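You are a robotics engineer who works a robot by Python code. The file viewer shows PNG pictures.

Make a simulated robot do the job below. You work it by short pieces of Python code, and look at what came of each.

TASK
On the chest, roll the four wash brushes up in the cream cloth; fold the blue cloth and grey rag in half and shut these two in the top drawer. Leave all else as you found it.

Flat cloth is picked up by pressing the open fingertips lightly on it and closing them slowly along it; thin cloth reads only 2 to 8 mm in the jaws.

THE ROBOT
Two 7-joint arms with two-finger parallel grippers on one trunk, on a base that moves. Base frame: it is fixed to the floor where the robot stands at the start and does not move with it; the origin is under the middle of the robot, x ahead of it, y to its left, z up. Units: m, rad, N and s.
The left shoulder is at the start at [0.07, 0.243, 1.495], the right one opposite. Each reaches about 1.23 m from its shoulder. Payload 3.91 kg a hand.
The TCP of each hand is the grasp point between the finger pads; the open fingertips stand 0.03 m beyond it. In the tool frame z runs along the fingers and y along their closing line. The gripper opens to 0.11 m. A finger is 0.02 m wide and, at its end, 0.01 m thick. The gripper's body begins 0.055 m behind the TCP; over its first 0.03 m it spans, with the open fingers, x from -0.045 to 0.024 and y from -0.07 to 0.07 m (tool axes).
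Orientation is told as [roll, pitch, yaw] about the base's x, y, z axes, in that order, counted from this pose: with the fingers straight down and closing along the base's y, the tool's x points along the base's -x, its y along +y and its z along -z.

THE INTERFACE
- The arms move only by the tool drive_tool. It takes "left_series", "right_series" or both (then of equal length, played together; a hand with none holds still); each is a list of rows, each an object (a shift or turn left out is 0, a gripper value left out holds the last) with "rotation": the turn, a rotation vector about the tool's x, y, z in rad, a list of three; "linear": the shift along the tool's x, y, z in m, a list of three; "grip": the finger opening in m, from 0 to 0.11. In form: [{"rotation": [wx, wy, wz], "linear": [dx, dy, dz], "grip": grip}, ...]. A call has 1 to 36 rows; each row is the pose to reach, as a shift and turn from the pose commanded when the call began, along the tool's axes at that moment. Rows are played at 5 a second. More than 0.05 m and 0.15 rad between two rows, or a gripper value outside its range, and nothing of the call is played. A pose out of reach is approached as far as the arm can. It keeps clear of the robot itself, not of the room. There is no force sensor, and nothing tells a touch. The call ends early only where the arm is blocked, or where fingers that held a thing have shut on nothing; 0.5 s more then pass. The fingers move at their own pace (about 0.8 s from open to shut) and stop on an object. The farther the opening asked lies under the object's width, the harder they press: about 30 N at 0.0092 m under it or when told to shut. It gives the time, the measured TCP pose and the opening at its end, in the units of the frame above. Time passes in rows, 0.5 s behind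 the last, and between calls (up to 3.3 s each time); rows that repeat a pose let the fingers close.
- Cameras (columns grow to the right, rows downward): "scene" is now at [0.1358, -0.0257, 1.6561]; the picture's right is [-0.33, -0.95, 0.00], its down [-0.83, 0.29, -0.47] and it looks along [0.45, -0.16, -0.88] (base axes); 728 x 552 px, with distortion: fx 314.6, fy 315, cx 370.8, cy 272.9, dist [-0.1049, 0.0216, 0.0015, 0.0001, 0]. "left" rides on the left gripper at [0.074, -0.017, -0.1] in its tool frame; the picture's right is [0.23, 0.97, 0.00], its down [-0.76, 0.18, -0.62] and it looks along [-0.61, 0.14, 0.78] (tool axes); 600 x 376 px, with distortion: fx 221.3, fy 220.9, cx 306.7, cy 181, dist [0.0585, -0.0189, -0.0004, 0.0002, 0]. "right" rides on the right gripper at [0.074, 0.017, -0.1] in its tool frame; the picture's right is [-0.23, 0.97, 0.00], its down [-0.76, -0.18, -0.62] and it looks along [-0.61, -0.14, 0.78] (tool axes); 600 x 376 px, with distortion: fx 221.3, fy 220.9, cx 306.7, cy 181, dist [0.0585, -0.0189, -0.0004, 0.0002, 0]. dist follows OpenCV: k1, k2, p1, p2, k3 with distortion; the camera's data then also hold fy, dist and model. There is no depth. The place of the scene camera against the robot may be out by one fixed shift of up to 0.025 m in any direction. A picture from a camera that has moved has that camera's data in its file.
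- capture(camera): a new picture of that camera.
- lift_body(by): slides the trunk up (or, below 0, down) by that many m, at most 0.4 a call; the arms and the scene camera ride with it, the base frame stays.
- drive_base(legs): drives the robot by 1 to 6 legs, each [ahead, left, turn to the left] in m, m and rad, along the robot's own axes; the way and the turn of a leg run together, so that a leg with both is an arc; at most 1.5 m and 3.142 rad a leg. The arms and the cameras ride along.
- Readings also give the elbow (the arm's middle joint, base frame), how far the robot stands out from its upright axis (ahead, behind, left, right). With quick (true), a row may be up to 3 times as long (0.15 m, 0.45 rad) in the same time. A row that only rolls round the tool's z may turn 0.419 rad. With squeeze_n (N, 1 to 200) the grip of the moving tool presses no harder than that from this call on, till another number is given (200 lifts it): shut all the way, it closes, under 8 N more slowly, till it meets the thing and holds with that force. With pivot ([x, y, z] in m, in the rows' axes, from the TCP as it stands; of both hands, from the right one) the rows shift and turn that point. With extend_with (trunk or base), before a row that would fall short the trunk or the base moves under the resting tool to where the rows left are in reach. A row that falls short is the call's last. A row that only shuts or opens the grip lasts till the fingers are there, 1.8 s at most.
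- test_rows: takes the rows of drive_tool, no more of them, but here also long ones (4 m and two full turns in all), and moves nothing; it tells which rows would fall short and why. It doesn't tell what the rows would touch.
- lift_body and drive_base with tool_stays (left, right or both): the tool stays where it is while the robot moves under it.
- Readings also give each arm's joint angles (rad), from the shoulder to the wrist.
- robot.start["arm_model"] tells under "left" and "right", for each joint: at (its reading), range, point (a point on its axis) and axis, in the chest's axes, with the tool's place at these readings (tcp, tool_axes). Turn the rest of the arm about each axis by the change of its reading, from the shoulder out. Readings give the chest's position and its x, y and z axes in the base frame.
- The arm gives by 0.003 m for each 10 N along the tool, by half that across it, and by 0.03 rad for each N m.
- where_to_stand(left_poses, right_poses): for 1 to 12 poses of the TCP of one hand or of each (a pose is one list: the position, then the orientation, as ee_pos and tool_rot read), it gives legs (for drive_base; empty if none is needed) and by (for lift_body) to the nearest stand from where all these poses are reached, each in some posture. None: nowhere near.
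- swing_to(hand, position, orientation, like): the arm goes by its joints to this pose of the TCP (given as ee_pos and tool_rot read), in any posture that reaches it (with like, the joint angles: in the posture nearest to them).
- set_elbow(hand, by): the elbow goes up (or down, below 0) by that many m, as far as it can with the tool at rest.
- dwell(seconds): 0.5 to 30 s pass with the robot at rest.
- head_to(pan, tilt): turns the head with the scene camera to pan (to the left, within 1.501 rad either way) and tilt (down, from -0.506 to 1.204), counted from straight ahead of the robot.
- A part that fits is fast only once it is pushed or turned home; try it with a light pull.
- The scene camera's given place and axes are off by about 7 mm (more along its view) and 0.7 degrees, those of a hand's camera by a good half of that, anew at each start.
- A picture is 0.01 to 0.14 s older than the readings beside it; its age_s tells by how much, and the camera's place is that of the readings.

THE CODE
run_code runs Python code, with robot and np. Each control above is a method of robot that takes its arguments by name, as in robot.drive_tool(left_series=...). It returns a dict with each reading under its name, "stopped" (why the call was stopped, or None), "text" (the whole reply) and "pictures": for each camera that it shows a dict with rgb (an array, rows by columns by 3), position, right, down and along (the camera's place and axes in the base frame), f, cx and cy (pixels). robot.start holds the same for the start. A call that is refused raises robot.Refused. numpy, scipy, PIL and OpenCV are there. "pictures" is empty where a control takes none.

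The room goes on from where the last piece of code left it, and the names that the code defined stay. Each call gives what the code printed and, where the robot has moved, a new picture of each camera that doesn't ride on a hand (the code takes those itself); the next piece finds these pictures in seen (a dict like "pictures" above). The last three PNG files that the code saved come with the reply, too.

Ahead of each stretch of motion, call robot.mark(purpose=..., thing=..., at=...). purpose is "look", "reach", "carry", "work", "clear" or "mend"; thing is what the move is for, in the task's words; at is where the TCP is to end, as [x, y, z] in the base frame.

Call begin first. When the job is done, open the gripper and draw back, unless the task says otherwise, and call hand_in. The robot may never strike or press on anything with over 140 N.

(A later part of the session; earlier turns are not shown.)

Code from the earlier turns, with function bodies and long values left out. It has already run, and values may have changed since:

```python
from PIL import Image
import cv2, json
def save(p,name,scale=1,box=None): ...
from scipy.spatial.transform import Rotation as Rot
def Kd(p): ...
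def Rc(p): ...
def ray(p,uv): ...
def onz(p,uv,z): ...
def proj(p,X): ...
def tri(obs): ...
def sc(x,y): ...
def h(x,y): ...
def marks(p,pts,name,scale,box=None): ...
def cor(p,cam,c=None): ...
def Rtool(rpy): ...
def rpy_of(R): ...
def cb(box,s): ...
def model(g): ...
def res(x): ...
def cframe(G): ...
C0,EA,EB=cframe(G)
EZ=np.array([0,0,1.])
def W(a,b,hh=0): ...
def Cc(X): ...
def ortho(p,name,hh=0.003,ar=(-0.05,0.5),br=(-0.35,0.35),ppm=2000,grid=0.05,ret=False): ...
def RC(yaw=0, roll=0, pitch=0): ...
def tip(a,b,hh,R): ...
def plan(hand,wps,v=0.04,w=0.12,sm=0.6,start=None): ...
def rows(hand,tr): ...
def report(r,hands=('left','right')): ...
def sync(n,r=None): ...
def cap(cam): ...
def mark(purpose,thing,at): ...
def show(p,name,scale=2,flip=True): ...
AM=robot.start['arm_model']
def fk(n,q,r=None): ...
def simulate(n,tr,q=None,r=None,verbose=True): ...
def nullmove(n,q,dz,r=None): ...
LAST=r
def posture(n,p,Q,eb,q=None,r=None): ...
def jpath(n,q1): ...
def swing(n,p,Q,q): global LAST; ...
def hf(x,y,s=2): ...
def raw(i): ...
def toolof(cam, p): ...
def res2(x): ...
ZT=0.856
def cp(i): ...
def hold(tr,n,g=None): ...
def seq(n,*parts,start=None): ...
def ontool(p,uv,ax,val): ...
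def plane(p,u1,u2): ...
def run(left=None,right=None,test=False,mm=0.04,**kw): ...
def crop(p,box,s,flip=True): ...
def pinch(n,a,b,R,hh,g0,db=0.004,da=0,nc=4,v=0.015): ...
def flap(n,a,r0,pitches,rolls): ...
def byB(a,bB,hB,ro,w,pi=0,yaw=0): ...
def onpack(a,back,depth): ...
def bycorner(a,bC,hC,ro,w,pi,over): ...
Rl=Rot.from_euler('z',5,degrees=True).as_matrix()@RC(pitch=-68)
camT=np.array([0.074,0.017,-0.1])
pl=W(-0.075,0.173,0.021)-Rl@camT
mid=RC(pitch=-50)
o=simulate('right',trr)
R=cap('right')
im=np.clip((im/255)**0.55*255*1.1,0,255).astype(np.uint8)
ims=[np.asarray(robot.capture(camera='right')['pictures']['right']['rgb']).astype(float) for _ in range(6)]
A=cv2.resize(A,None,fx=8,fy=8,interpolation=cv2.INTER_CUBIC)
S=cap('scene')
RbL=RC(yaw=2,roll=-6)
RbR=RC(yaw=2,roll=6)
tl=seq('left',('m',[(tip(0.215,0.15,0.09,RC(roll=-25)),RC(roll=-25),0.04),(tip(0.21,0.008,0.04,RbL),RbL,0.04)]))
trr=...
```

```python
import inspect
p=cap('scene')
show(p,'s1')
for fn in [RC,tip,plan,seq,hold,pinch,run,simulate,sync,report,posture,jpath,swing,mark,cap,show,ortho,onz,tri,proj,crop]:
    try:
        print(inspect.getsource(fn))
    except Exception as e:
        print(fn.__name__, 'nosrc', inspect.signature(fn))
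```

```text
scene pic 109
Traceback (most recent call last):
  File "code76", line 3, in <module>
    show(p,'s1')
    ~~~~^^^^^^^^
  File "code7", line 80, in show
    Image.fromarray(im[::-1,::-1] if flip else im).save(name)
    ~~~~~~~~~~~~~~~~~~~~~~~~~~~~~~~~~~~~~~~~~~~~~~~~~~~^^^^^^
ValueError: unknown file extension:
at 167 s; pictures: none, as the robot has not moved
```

```python
from PIL import Image
Image.fromarray(p['rgb']).resize((1456,1104),Image.LANCZOS).save('s1.png')
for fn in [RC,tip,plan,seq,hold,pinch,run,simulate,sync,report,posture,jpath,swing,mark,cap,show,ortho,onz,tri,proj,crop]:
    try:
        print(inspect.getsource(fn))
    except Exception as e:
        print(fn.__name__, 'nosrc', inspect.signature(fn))
```

```text
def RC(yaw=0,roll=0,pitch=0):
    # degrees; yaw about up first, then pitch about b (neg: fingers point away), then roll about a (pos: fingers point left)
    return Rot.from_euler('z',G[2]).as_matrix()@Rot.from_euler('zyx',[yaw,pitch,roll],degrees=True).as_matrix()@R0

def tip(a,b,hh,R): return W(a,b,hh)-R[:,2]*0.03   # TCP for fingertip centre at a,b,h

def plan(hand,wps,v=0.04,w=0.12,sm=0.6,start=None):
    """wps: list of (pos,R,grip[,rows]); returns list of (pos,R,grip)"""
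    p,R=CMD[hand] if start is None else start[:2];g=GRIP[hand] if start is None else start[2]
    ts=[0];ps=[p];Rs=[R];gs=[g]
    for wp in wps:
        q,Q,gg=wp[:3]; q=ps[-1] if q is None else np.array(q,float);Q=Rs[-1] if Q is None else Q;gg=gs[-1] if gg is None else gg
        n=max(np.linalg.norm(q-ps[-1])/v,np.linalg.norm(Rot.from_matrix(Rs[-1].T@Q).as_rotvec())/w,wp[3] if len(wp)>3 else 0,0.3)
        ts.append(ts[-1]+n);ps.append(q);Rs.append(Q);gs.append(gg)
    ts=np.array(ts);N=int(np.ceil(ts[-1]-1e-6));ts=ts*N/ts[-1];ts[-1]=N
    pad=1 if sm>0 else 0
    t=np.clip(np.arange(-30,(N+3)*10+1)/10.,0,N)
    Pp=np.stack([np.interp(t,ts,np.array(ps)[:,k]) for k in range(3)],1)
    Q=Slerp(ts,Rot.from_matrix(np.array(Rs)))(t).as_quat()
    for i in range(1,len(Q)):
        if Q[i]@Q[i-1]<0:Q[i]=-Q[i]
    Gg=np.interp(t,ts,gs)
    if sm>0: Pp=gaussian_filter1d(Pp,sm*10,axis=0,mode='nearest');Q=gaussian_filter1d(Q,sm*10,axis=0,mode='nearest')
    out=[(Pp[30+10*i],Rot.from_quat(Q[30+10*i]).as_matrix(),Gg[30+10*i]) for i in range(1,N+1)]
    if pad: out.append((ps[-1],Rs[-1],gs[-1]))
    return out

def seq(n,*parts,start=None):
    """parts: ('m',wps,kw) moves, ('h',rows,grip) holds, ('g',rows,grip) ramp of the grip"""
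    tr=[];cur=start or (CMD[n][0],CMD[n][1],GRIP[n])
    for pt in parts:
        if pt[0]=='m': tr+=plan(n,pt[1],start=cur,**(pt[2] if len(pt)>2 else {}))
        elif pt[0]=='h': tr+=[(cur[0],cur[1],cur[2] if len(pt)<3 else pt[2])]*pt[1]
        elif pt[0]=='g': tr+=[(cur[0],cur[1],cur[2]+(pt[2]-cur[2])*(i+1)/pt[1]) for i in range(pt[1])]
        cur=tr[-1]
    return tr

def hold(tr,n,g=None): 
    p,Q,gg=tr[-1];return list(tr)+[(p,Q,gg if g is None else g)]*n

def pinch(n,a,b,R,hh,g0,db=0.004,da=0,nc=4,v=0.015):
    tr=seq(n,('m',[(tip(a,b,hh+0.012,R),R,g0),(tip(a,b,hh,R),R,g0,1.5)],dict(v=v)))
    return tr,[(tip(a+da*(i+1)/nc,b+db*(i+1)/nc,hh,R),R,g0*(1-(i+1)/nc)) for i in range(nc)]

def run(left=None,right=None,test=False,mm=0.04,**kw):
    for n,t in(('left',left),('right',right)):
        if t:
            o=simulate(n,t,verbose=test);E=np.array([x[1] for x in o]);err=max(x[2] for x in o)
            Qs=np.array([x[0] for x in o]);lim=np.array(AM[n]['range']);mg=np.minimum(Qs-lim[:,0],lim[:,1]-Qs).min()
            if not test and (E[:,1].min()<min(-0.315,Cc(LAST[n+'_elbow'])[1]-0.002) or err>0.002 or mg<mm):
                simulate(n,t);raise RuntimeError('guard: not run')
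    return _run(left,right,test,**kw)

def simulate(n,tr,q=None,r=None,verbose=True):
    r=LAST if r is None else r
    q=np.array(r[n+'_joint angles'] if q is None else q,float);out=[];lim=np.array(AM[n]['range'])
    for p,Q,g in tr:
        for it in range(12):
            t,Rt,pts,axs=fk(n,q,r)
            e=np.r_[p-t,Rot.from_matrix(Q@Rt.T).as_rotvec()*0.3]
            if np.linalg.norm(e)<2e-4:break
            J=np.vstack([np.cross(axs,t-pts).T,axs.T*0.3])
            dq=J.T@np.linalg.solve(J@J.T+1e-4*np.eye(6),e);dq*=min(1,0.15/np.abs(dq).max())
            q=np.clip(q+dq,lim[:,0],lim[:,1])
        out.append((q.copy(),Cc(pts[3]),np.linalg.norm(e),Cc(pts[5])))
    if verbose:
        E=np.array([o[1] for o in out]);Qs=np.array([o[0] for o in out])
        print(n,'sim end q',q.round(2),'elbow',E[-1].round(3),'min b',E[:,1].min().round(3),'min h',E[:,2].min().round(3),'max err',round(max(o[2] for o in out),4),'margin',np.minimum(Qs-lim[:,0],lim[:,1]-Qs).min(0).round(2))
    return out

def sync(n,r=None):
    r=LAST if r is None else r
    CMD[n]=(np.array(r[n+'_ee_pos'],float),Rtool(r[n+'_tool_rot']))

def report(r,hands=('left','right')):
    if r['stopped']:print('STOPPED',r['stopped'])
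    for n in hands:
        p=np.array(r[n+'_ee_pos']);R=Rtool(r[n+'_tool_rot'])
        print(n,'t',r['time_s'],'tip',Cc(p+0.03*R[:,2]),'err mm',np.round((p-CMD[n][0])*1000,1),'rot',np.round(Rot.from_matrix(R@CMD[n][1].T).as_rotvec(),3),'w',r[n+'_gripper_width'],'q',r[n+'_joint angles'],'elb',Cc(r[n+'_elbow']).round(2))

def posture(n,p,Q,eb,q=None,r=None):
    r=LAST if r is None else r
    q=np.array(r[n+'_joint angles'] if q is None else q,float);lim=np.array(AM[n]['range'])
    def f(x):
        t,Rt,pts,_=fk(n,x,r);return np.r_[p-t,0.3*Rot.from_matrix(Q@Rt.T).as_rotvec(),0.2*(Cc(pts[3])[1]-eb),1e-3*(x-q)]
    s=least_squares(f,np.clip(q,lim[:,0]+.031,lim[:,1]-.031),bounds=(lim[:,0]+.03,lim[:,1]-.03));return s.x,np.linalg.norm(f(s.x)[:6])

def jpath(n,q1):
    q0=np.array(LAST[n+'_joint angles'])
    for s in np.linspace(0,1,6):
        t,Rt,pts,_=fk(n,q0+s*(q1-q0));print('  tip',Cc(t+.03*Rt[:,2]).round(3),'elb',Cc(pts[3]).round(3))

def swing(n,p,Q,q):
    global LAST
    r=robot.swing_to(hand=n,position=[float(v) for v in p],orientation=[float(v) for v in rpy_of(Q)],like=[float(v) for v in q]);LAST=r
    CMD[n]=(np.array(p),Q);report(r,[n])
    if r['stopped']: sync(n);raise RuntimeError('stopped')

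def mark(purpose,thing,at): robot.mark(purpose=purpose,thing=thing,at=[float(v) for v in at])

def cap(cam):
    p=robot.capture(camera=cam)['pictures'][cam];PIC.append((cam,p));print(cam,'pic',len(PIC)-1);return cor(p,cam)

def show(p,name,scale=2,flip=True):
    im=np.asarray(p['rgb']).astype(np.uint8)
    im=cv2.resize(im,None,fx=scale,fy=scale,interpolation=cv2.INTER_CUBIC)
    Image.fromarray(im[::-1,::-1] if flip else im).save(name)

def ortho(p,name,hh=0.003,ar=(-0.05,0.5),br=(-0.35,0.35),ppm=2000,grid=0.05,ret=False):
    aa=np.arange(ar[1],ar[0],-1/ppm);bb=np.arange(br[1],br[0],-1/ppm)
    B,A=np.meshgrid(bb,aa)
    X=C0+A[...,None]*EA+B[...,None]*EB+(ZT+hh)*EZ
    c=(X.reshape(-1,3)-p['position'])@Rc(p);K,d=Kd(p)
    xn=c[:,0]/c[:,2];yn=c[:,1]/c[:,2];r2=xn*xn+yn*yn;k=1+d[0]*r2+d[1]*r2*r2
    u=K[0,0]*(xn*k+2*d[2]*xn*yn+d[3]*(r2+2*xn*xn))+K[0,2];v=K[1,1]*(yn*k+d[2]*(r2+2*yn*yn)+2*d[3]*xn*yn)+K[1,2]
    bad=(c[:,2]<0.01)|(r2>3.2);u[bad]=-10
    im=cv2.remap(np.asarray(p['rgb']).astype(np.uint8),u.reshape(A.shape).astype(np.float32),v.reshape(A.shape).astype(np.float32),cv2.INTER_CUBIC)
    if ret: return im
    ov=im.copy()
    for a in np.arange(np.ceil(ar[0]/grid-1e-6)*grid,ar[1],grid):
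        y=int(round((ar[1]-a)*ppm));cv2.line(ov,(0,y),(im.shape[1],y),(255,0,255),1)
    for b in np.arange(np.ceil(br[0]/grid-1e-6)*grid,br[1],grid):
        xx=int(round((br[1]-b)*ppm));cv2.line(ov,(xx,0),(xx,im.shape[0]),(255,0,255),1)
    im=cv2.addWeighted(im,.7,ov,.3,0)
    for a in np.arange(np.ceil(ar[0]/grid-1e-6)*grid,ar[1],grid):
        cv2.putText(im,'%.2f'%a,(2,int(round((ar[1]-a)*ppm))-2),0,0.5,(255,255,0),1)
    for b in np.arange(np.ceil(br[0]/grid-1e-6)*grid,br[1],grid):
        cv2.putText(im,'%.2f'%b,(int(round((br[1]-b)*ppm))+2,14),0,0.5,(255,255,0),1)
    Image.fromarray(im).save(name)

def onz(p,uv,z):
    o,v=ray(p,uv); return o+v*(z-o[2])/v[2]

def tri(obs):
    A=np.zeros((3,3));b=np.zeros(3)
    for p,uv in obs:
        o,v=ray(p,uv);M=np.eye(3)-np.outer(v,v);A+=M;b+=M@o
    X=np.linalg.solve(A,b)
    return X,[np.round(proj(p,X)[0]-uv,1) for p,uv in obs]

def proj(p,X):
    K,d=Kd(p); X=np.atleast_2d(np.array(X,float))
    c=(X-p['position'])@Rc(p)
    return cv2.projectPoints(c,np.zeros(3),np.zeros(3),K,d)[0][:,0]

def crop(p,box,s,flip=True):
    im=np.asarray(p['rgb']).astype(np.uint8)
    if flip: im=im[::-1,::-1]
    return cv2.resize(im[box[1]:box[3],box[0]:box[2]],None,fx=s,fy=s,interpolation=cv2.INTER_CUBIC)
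at 167 s; pictures: s1.png
```

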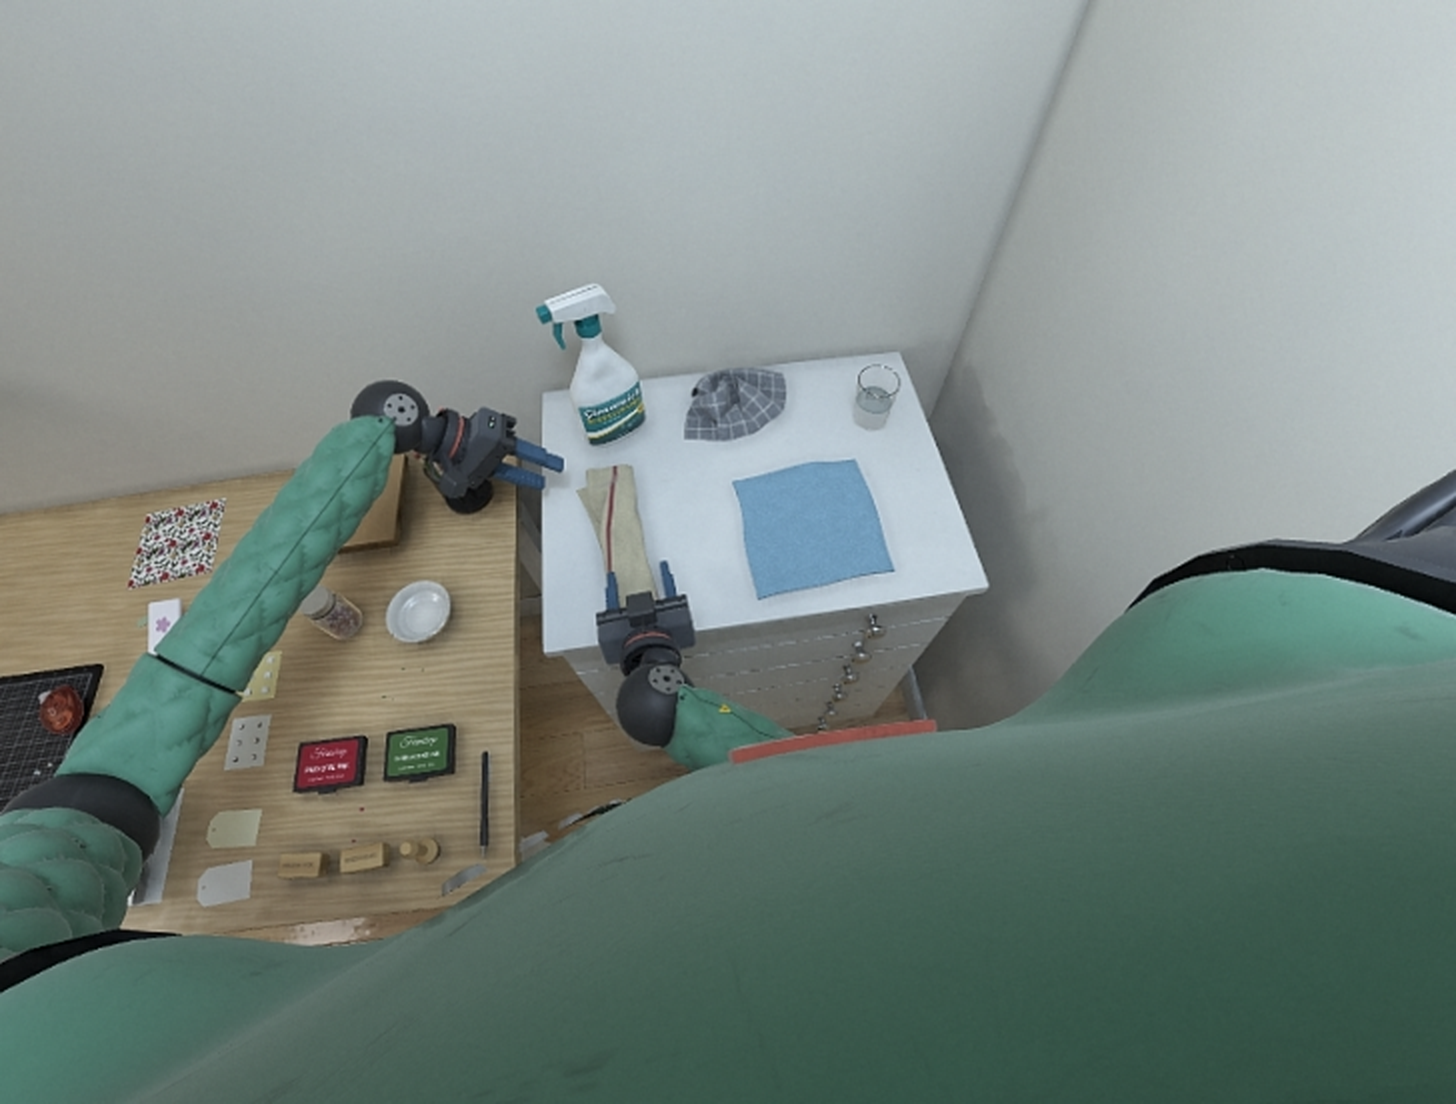

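```python
ortho(p,'o1.png',hh=0.005,ppm=2000)
report(LAST)
print(AM['right']['range'])
print(LAST.keys())
```

```text
left t 166.6 tip [0.2244 0.275  0.0748] err mm [-0.5  0.2 -0.3] rot [-0.004  0.001 -0.001] w 0.0401 q [0.499, 0.63, -0.82, 1.665, 1.491, -1.222, 0.391] elb [-0.23  0.65  0.25]
right t 166.6 tip [0.0744 0.1692 0.041 ] err mm [0.2 0.1 0. ] rot [ 0.003 -0.002 -0.   ] w 0.0596 q [-0.279, 0.188, -0.745, 1.995, -1.08, -0.956, 1.164] elb [-0.43 -0.26  0.12]
[[-1.15192, 2.96706], [-0.40143, 2.56563], [-2.56563, 2.56563], [0.03491, 2.51327], [-2.86234, 2.86234], [-2.00713, 2.00713], [-3.00197, 3.00197]]
dict_keys(['stopped', 'text', 'time_s', 'left_ee_pos', 'left_tool_rot', 'left_gripper_width', 'left_joint angles', 'left_elbow', 'right_ee_pos', 'right_tool_rot', 'right_gripper_width', 'right_joint angles', 'right_elbow', "right joints allow a turn about the tool's z of", 'trunk travel left (down, up)', 'robot x, y, heading', 'stands out', 'chest position', 'chest axes', 'head pan, tilt', 'pictures'])
at 167 s; pictures: o1.png
```

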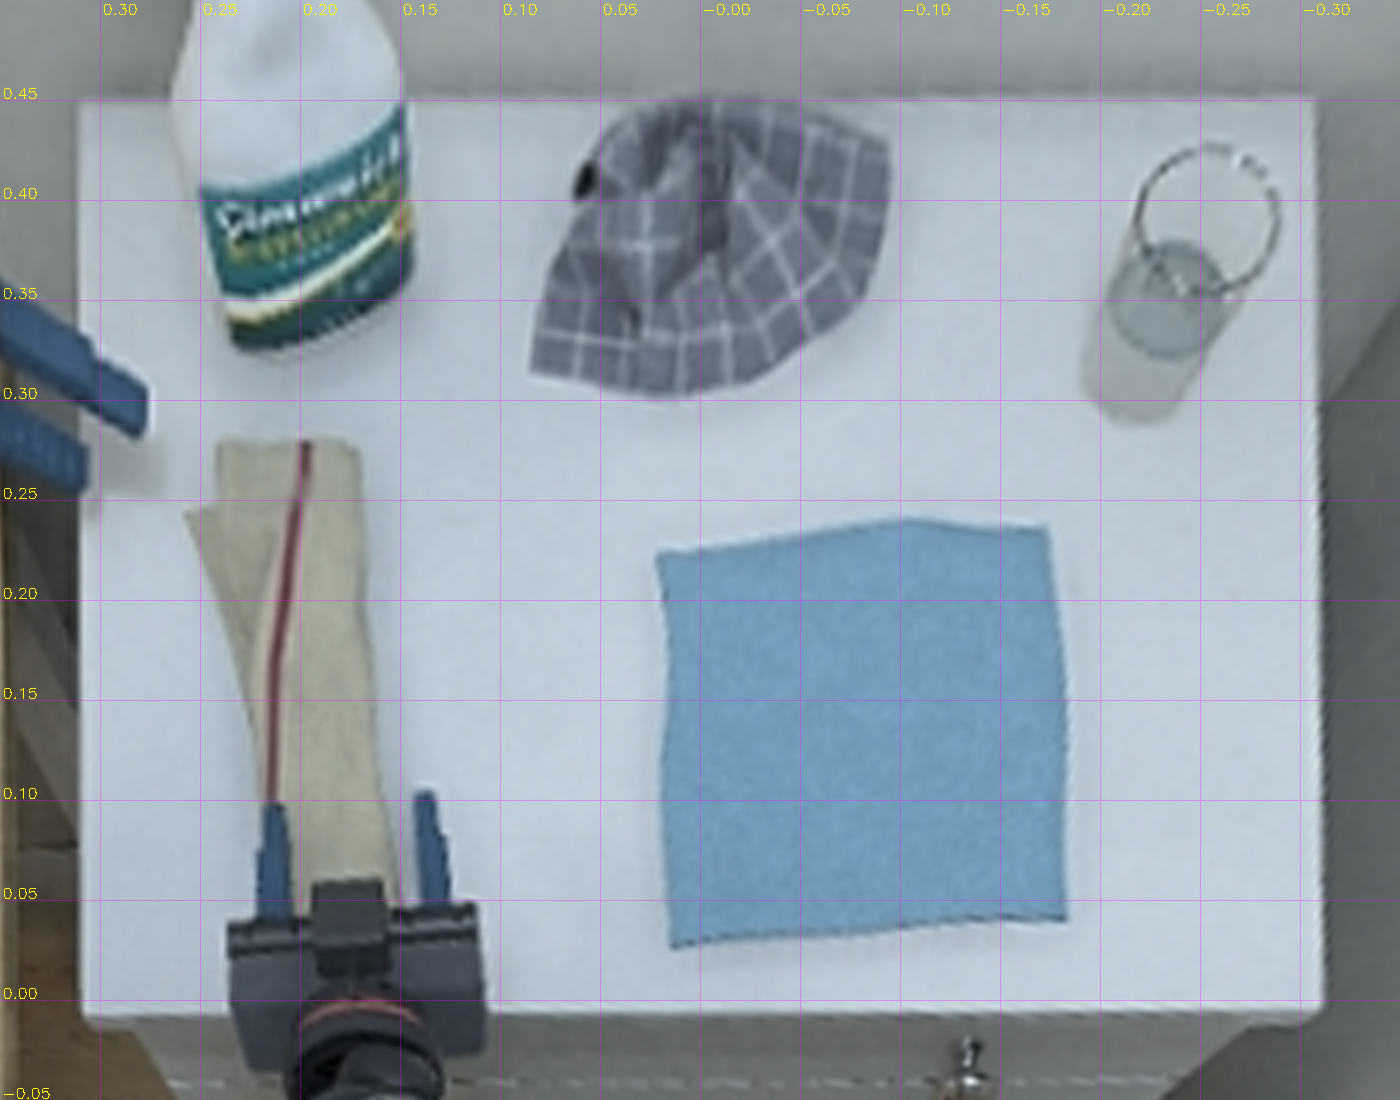

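```python
print(LAST['stands out'],LAST['robot x, y, heading'],LAST['chest position'],LAST['trunk travel left (down, up)'],LAST['head pan, tilt'])
print(robot.start['robot x, y, heading'])
def foldpath(aS,bS,aE,bE,yaw,roll,g=0.0,pe=-80,h0=0.005,h1=0.022,hp=0.08,N=14,p0=0):
    out=[]
    for i in range(1,N+1):
        s=i/N;s=0.5*s+0.5*(0.5-0.5*np.cos(np.pi*s));th=np.pi*s
        a=(aS+aE)/2+(aS-aE)/2*np.cos(th);b=(bS+bE)/2+(bS-bE)/2*np.cos(th)
        hh=h0+(h1-h0)*s+(hp-(h0+h1)/2)*np.sin(th)
        Q=RC(yaw=yaw,roll=roll,pitch=p0+(pe-p0)*s);out.append((tip(a,b,hh,Q),Q,g))
    return out
import copy
def moved(da,db,dz=0):
    r=dict(LAST);r['chest position']=list(np.array(LAST['chest position'])+da*EA+db*EB+dz*EZ);return r
for da,db,dz in[(0,0,0),(-0.12,0,0),(-0.12,0.05,0),(-0.15,0.05,-0.1)]:
    r_=moved(da,db,dz);print('== base',da,db,dz)
    for eb in(-0.2,-0.26):
        Q=RC(yaw=2);q,e=posture('right',tip(0.223,-0.149,0.005,Q),Q,eb,r=r_);print(' eb',eb,q.round(2),round(e,4))
        o=simulate('right',foldpath(0.223,-0.149,0.06,-0.157,2,0),q=q,r=r_)
    Q=RC(yaw=2);q,e=posture('left',tip(0.211,-0.003,0.005,Q),Q,0.45,r=r_);print(' L',q.round(2),round(e,4))
    o=simulate('left',foldpath(0.211,-0.003,0.048,-0.011,2,0),q=q,r=r_)
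```

```text
[0.78, 0.27, 0.64, 0.4] [0.0115, 0.0533, -0.005] [0.0185, 0.0616, 1.4941] [-0.94, 0.0] [-0.333, 1.073]
[0.0028, -0.0, 0.005]
== base 0 0 0
 eb -0.2 [ 0.03  0.09  0.1   1.85  0.09 -1.89  0.08] 0.0
right sim end q [-0.68 -0.12  0.14  2.05 -0.18  0.03  0.14] elbow [-0.638 -0.154  0.198] min b -0.216 min h 0.1 max err 0.0002 margin [0.46 0.28 2.42 0.22 2.69 0.15 2.86]
 eb -0.26 [ 0.03  0.21 -0.    1.85  0.22 -1.87  0.21] 0.0
right sim end q [-0.68 -0.13  0.15  2.05 -0.4   0.03  0.36] elbow [-0.638 -0.151  0.198] min b -0.291 min h 0.11 max err 0.0001 margin [0.46 0.27 2.42 0.22 2.46 0.17 2.63]
 L [ 0.99  0.16 -1.65  1.5   1.   -1.38  1.27] 0.0001
left sim end q [ 0.86  0.11 -2.22  1.79 -0.62 -1.84  2.05] elbow [-0.026  0.421  0.269] min b 0.421 min h 0.269 max err 0.0001 margin [1.95 0.51 0.34 0.53 1.92 0.17 0.95]
== base -0.12 0 0
 eb -0.2 [ 0.25  0.13  0.07  1.58  0.12 -1.84  0.08] 0.0
right sim end q [-0.46 -0.07  0.15  1.95 -0.19 -0.09  0.17] elbow [-0.651 -0.166  0.139] min b -0.222 min h 0.101 max err 0.0002 margin [0.69 0.34 2.42 0.38 2.67 0.2  2.84]
 eb -0.26 [ 0.25  0.25 -0.06  1.58  0.27 -1.81  0.21] 0.0
right sim end q [-0.46 -0.04  0.13  1.95 -0.43 -0.1   0.43] elbow [-0.651 -0.178  0.139] min b -0.303 min h 0.117 max err 0.0002 margin [0.68 0.36 2.44 0.38 2.43 0.23 2.57]
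 L [ 1.07  0.05 -1.66  1.18  1.14 -1.29  1.07] 0.0031
left sim end q [ 0.94  0.11 -2.15  1.66 -0.54 -1.65  2.09] elbow [-0.118  0.424  0.303] min b 0.4 min h 0.303 max err 0.0001 margin [1.84 0.46 0.42 0.7  1.78 0.36 0.92]
== base -0.12 0.05 0
 eb -0.2 [ 0.23  0.22  0.06  1.58  0.21 -1.82  0.08] 0.0
right sim end q [-0.47  0.01  0.19  1.95 -0.04 -0.09  0.11] elbow [-0.651 -0.159  0.141] min b -0.217 min h 0.109 max err 0.0002 margin [0.68 0.41 2.38 0.38 2.66 0.22 2.89]
 eb -0.26 [ 0.23  0.35 -0.07  1.58  0.37 -1.79  0.22] 0.0
right sim end q [-0.48  0.03  0.17  1.95 -0.29 -0.09  0.36] elbow [-0.65  -0.17   0.142] min b -0.299 min h 0.132 max err 0.0002 margin [0.67 0.43 2.4  0.38 2.51 0.25 2.63]
 L [ 1.06 -0.04 -1.66  1.11  1.13 -1.3   1.08] 0.003
left sim end q [ 0.96 -0.   -2.19  1.59 -0.45 -1.69  2.12] elbow [-0.1    0.416  0.313] min b 0.404 min h 0.313 max err 0.0001 margin [1.84 0.37 0.37 0.77 1.78 0.32 0.88]
== base -0.15 0.05 -0.1
 eb -0.2 [ 0.33  0.26  0.06  1.64  0.25 -1.98  0.11] 0.0019
right sim end q [-0.43  0.05  0.19  2.12 -0.03 -0.3   0.13] elbow [-0.656 -0.177  0.034] min b -0.23 min h 0.011 max err 0.0002 margin [0.72 0.45 2.38 0.27 2.62 0.05 2.87]
 eb -0.26 [ 0.33  0.37 -0.06  1.64  0.39 -1.95  0.23] 0.0
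right sim end q [-0.44  0.11  0.15  2.12 -0.22 -0.31  0.35] elbow [-0.654 -0.209  0.039] min b -0.303 min h 0.034 max err 0.0001 margin [0.71 0.52 2.42 0.27 2.48 0.09 2.65]
 L [ 1.19 -0.03 -1.64  1.16  1.23 -1.37  1.09] 0.0024
left sim end q [ 1.15 -0.01 -2.18  1.74 -0.3  -1.74  2.11] elbow [-0.077  0.42   0.298] min b 0.414 min h 0.298 max err 0.0 margin [1.69 0.38 0.38 0.67 1.67 0.27 0.89]
at 167 s; pictures: none, as the robot has not moved
```

```python
Rb=RC(yaw=2)
Q1=RC(yaw=3,pitch=-58)
t1=seq('right',('m',[(tip(0.072,0.165,0.06,RC(yaw=5,pitch=-66)),RC(yaw=5,pitch=-66),0.05),(tip(0.09,0.11,0.10,Q1),Q1,0.03)],dict(v=0.035)))
o=simulate('right',t1);print(len(t1))
run(right=t1,test=True)
pH=tip(0.223,-0.161,0.05,Rb)
qH,e=posture('right',pH,Rb,-0.23);print(qH.round(2),e)
q0=o[-1][0]
for s in np.linspace(0,1,9):
    t,Rt,pts,_=fk('right',q0+s*(qH-q0));print('  tip',Cc(t+.03*Rt[:,2]).round(3),'elb',Cc(pts[3]).round(3),'wr',Cc(pts[5]).round(3))
```

```text
right sim end q [-0.27  0.2  -0.65  2.18 -0.78 -1.17  0.86] elbow [-0.418 -0.26   0.116] min b -0.26 min h 0.114 max err 0.0 margin [0.88 0.57 1.84 0.34 1.85 0.84 1.97]
4
right sim end q [-0.27  0.2  -0.65  2.18 -0.78 -1.17  0.86] elbow [-0.418 -0.26   0.116] min b -0.26 min h 0.114 max err 0.0 margin [0.88 0.57 1.84 0.34 1.85 0.84 1.97]
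4 rows: every row is in reach
[ 0.05  0.15  0.08  1.92  0.16 -1.97  0.12] 8.316644350124634e-06
  tip [0.09 0.11 0.1 ] elb [-0.418 -0.26   0.116] wr [-0.097  0.11   0.217]
  tip [0.125 0.067 0.078] elb [-0.396 -0.256  0.111] wr [-0.047  0.088  0.214]
  tip [0.153 0.024 0.06 ] elb [-0.374 -0.252  0.108] wr [0.002 0.061 0.215]
  tip [ 0.176 -0.016  0.046] elb [-0.352 -0.248  0.106] wr [0.048 0.032 0.219]
  tip [ 0.193 -0.053  0.038] elb [-0.33  -0.244  0.104] wr [ 0.091 -0.002  0.226]
  tip [ 0.205 -0.086  0.034] elb [-0.308 -0.24   0.104] wr [ 0.13  -0.038  0.235]
  tip [ 0.214 -0.115  0.034] elb [-0.287 -0.237  0.104] wr [ 0.166 -0.077  0.246]
  tip [ 0.22 -0.14  0.04] elb [-0.266 -0.233  0.106] wr [ 0.197 -0.118  0.258]
  tip [ 0.223 -0.161  0.05 ] elb [-0.245 -0.23   0.108] wr [ 0.223 -0.161  0.27 ]
at 167 s; pictures: scene
```

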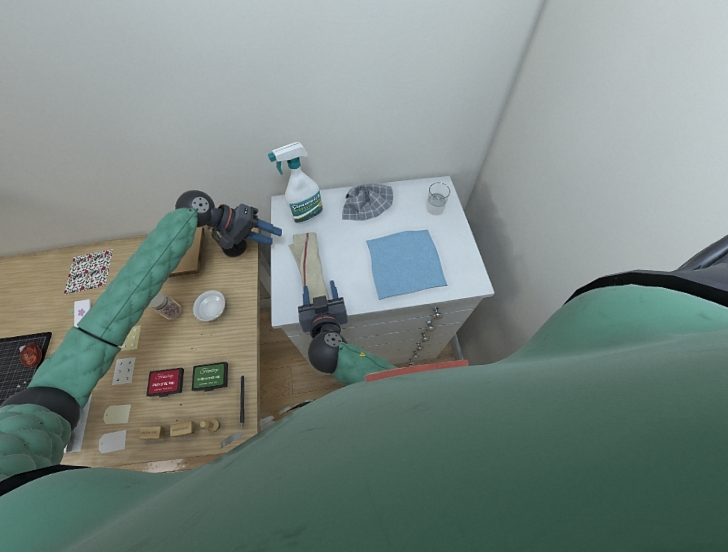

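```python
RH=RC(yaw=2,pitch=-12)
pH=tip(0.218,-0.161,0.06,RH)
mark('reach','blue cloth',tip(0.223,-0.161,0.005,Rb))
run(right=t1)
qH,e=posture('right',pH,RH,-0.23);print(qH.round(2),e)
jpath('right',qH)
swing('right',pH,RH,qH)
pr=cap('right');show(pr,'r1.png')
```

```text
right t 167.8 tip [0.0898 0.1101 0.0997] err mm [-0.2  0.2 -0.3] rot [-0.004  0.    -0.003] w 0.0297 q [-0.274, 0.199, -0.658, 2.189, -0.792, -1.175, 0.862] elb [-0.42 -0.26  0.12]
[-0.04  0.14  0.09  2.03  0.12 -1.79  0.11] 6.8904022393125826e-06
  tip [0.085 0.109 0.104] elb [-0.421 -0.262  0.117]
  tip [0.135 0.044 0.079] elb [-0.395 -0.255  0.111]
  tip [ 0.171 -0.017  0.062] elb [-0.368 -0.248  0.107]
  tip [ 0.196 -0.073  0.053] elb [-0.342 -0.242  0.105]
  tip [ 0.211 -0.121  0.052] elb [-0.317 -0.236  0.103]
  tip [ 0.218 -0.161  0.06 ] elb [-0.293 -0.23   0.103]
right t 170.0 tip [ 0.2177 -0.1616  0.0601] err mm [-0.3 -0.6  0.2] rot [ 0.005  0.003 -0.003] w 0.0297 q [-0.051, 0.14, 0.091, 2.047, 0.127, -1.794, 0.122] elb [-0.3  -0.24  0.1 ]
right pic 110
at 170 s; pictures: scene, r1.png
```

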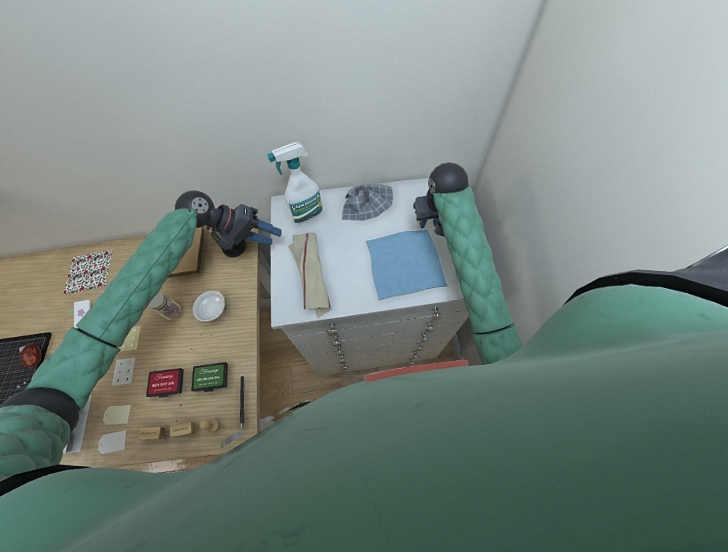

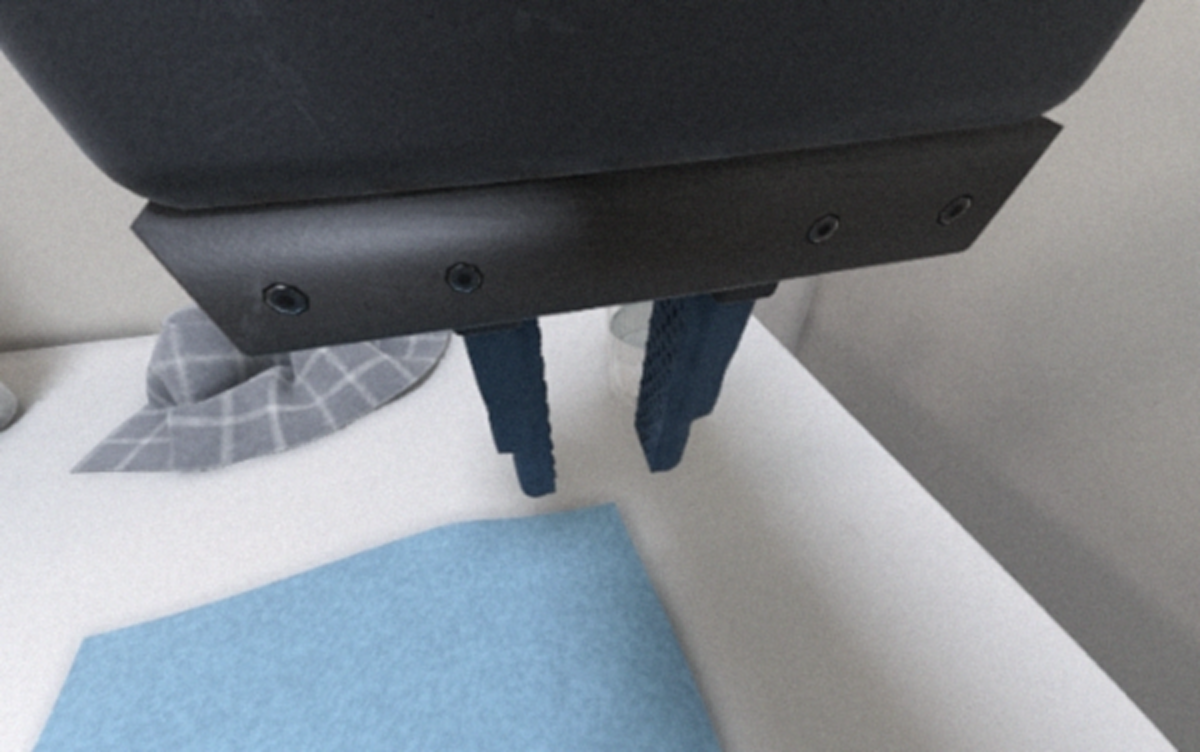

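```python
for nm,uv in[('BR',(614,502)),('BL',(84,637)),('bulge',(452,521)),('Rside',(722,750)),('Lside',(35,750)),('ragL',(71,472))]:
    print(nm,Cc(onz(pr,hf(*uv),ZT+0.006)).round(4))
Rp=RC(yaw=2,pitch=-5)
tl=seq('left',('m',[(tip(0.215,0.15,0.09,RC(yaw=1,roll=-25,pitch=-2)),RC(yaw=1,roll=-25,pitch=-2),0.03),(tip(0.21,0.03,0.055,RC(yaw=2,roll=-5,pitch=-5)),RC(yaw=2,roll=-5,pitch=-5),0.03),(tip(0.21,0.008,0.028,Rp),Rp,0.03)],dict(v=0.035)))
trr=seq('right',('m',[(tip(0.223,-0.161,0.028,Rp),Rp,0.03,len(tl)-1)]))
print(len(tl),len(trr))
run(left=tl,right=trr,test=True)
# pinch test
cl=tl+[(tip(0.21,0.008,0.0045,Rp),Rp,0.03),(tip(0.21,-0.005,0.0045,Rp),Rp,0.0)]
cr=trr+[(tip(0.223,-0.161,0.0045,Rp),Rp,0.03),(tip(0.223,-0.148,0.0045,Rp),Rp,0.0)]
cl+=foldpath(0.21,-0.005,0.048,-0.011,2,0,pe=-75,p0=-5);cr+=foldpath(0.223,-0.148,0.06,-0.154,2,0,pe=-75,p0=-5)
run(left=cl,right=cr,test=True)
```

```text
BR [ 0.2363 -0.172   0.006 ]
BL [0.2231 0.0238 0.006 ]
bulge [ 0.2421 -0.1016  0.006 ]
Rside [ 0.1481 -0.1822  0.006 ]
Lside [0.1888 0.018  0.006 ]
ragL [0.3125 0.0807 0.006 ]
10 10
left sim end q [ 0.72  0.17 -1.3   1.6   0.66 -1.6   1.12] elbow [-0.061  0.441  0.24 ] min b 0.441 min h 0.24 max err 0.0001 margin [1.69 0.57 1.26 0.73 1.49 0.41 1.88]
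right sim end q [-0.    0.14  0.08  1.93  0.14 -1.85  0.12] elbow [-0.271 -0.23   0.104] min b -0.233 min h 0.103 max err 0.0001 margin [1.11 0.54 2.48 0.49 2.73 0.16 2.88]
10 rows: every row is in reach
left sim end q [ 0.56  0.28 -1.85  1.83 -0.84 -1.57  1.76] elbow [-0.16   0.478  0.184] min b 0.426 min h 0.184 max err 0.0001 margin [1.69 0.55 0.72 0.52 1.49 0.41 1.25]
right sim end q [-0.69 -0.1   0.12  2.1  -0.25 -0.1   0.22] elbow [-0.638 -0.166  0.2  ] min b -0.24 min h 0.101 max err 0.0002 margin [0.46 0.3  2.45 0.21 2.61 0.16 2.78]
26 rows: every row is in reach
at 170 s; pictures: scene
```

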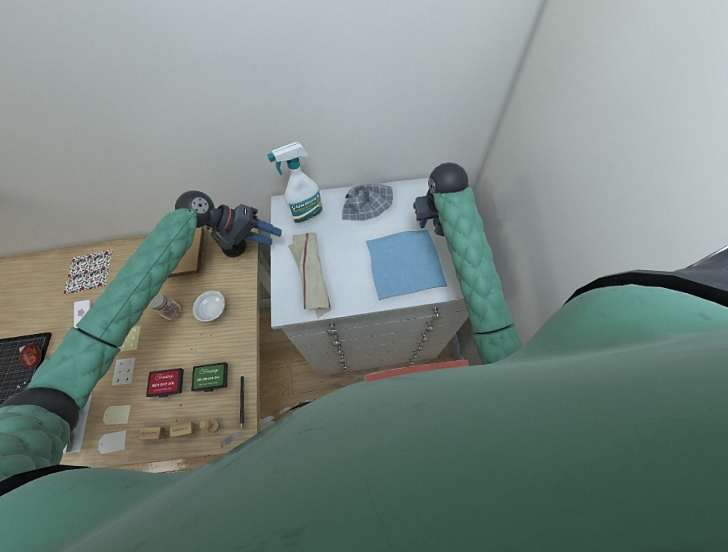

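```python
def TL(Q,deg): return Q@Rot.from_euler('x',-deg,degrees=True).as_matrix()
RpL=TL(RC(yaw=3,pitch=-4),-3);RpR=TL(RC(yaw=3,pitch=-4),3)
Qa=RC(yaw=1,roll=-25,pitch=-2);Qb=RC(yaw=2,roll=-7,pitch=-4)
tl=seq('left',('m',[(tip(0.215,0.15,0.09,Qa),Qa,0.03),(tip(0.211,0.03,0.05,Qb),Qb,0.03),(tip(0.211,0.004,0.02,RpL),RpL,0.03)],dict(v=0.035)))
trr=seq('right',('m',[(tip(0.224,-0.156,0.02,RpR),RpR,0.03,len(tl)-1)]))
mark('reach','blue cloth',tip(0.211,0.004,0.005,RpL))
run(left=tl,right=trr,squeeze_n=200)
pl=cap('left');pr=cap('right');show(pl,'l1.png');show(pr,'r1.png')
```

```text
left t 173.2 tip [0.2106 0.0037 0.0198] err mm [-0.4 -0.3 -0.2] rot [ 0.002  0.001 -0.002] w 0.0301 q [0.693, 0.18, -1.274, 1.606, 0.667, -1.571, 1.117] elb [-0.07  0.44  0.23]
right t 173.2 tip [ 0.2244 -0.1564  0.02  ] err mm [ 0.5 -0.5  0. ] rot [0.001 0.004 0.   ] w 0.0297 q [-0.005, 0.134, 0.094, 1.925, 0.188, -1.852, 0.098] elb [-0.27 -0.23  0.1 ]
left pic 111
right pic 112
at 173 s; pictures: scene, l1.png, r1.png
```

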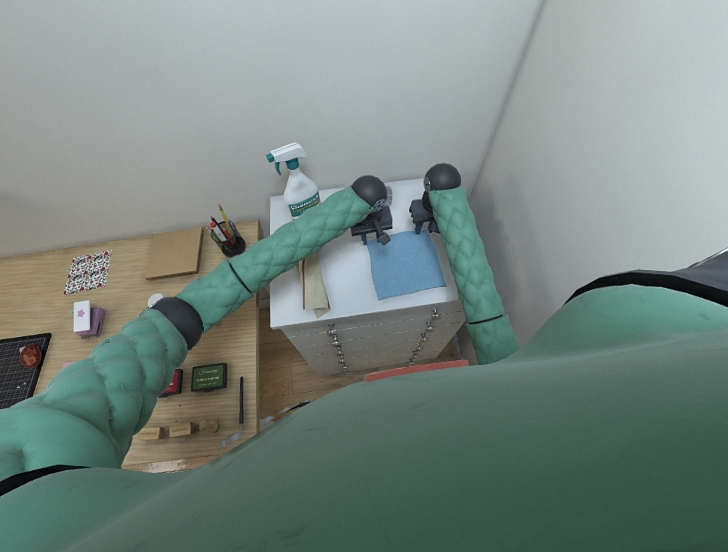

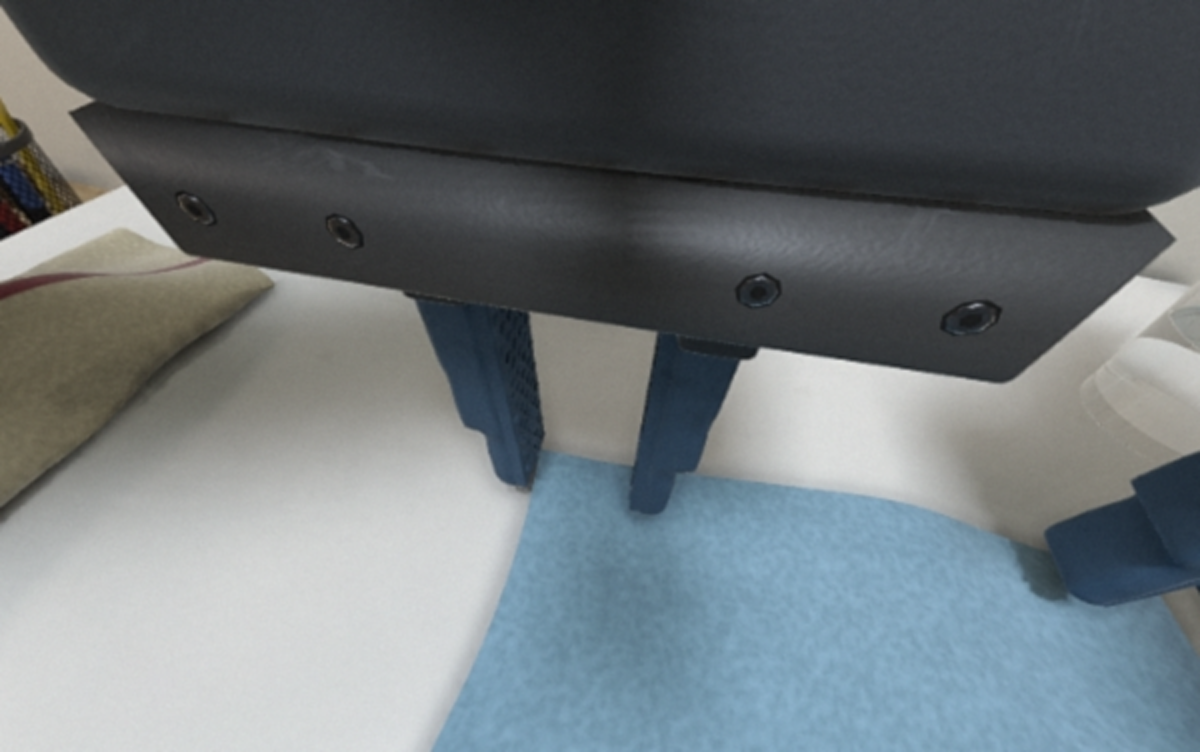

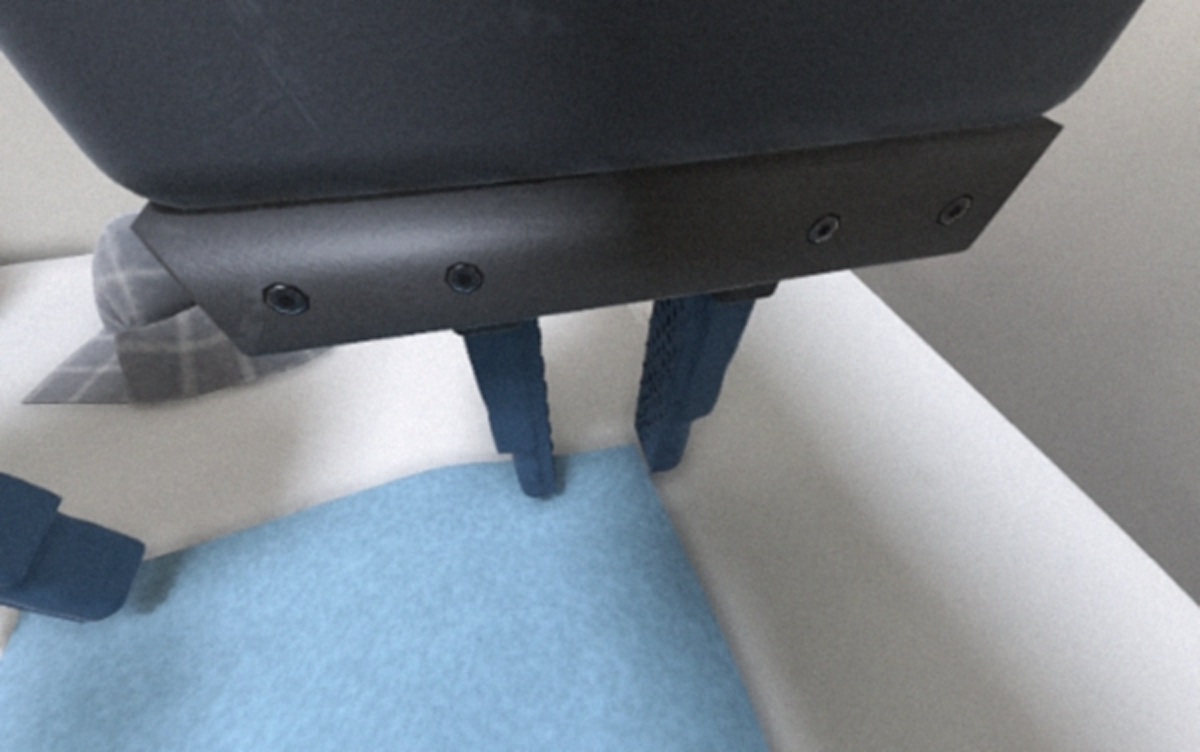

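```python
for uv in[(541,451),(530,492),(500,610),(700,477)]: print('L',Cc(onz(pl,hf(*uv),ZT+0.006)).round(4))
for uv in[(636,443),(657,492),(700,590),(560,455)]: print('R',Cc(onz(pr,hf(*uv),ZT+0.006)).round(4))
pb=proj(pl,W(0.2231,0.0238,0.006));print(pb,hf(541,451))
X,e=tri([(pl,hf(541,451)),(cp(110),hf(84,637))]);print(Cc(X).round(4),e)
```

```text
L [0.221  0.0216 0.006 ]
L [0.2047 0.0197 0.006 ]
L [0.169  0.0148 0.006 ]
L [ 0.2284 -0.0344  0.006 ]
R [ 0.2357 -0.1728  0.006 ]
R [ 0.2146 -0.1749  0.006 ]
R [ 0.1819 -0.1783  0.006 ]
R [ 0.2363 -0.1441  0.006 ]
[[330.6266 152.818 ]] (328.75, 149.75)
[0.2208 0.0213 0.008 ] [array([-0.4,  1.2]), array([ 0.2, -1.4])]
at 173 s; pictures: none, as the robot has not moved
```

```python
aL,cL=pinch('left',0.2095,0.0005,RpL,0.005,0.03,db=-0.011,da=-0.0005)
aR,cR=pinch('right',0.2238,-0.1545,RpR,0.005,0.03,db=0.011,da=0.0005)
aL=seq('left',('m',[(tip(0.2095,0.0005,0.011,RpL),RpL,0.03),(tip(0.2095,0.0005,0.005,RpL),RpL,0.03,1.5)],dict(v=0.012)))
aR=seq('right',('m',[(tip(0.2238,-0.1545,0.011,RpR),RpR,0.03),(tip(0.2238,-0.1545,0.005,RpR),RpR,0.03,1.5)],dict(v=0.012)))
print(len(aL),len(aR))
run(left=aL+cL,right=aR+cR)
pl=cap('left');pr=cap('right');show(pl,'l1.png');show(pr,'r1.png')
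```

```text
4 4
left t 175.5 tip [ 0.2097 -0.0097  0.008 ] err mm [0.8 0.5 3. ] rot [ 0.005 -0.001 -0.002] w 0.0038 q [0.691, 0.157, -1.292, 1.571, 0.656, -1.552, 1.122] elb [-0.07  0.43  0.23]
right t 175.5 tip [ 0.2244 -0.1441  0.008 ] err mm [ 0.1 -0.5  3. ] rot [-0.004  0.005  0.002] w 0.0011 q [-0.005, 0.126, 0.073, 1.904, 0.171, -1.829, 0.106] elb [-0.28 -0.22  0.1 ]
left pic 113
right pic 114
at 176 s; pictures: scene, l1.png, r1.png
```

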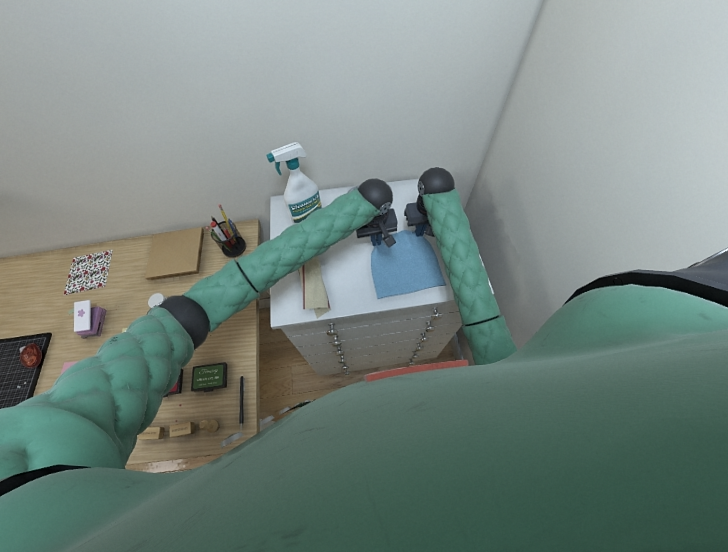

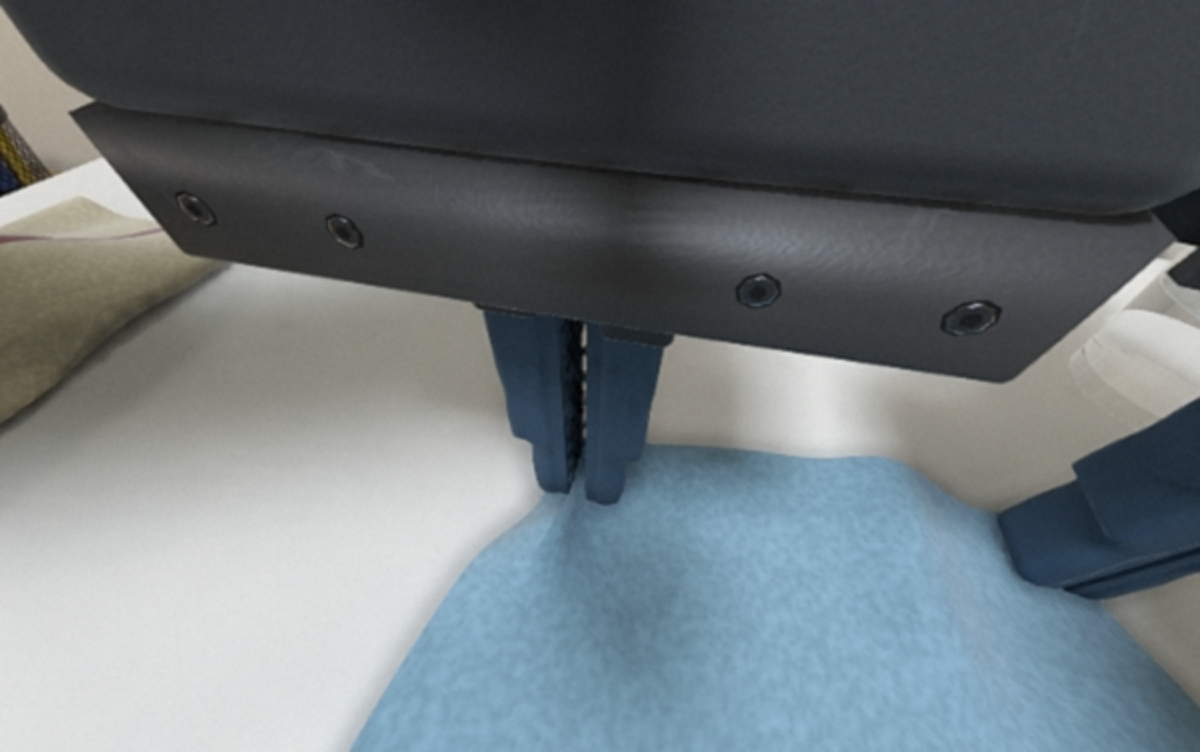

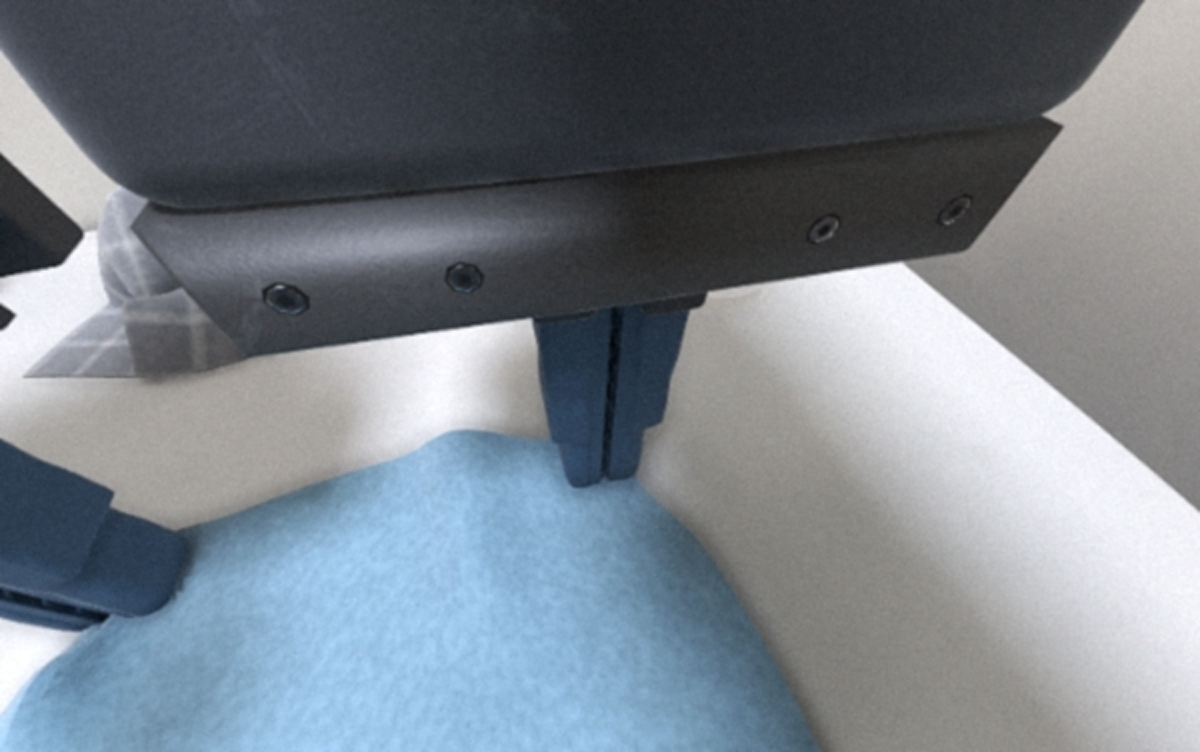

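```python
a_=crop(pr,(240,180,380,300),6);b_=crop(pl,(220,190,360,310),6)
im=np.hstack([b_,a_]).astype(float)
im=(255*(im/255)**0.7).astype(np.uint8)
Image.fromarray(im).save('z.png')
rr=robot.capture(camera='right');print(rr['text'][:600])
```

```text
taken
at 176 s; pictures: z.png
```

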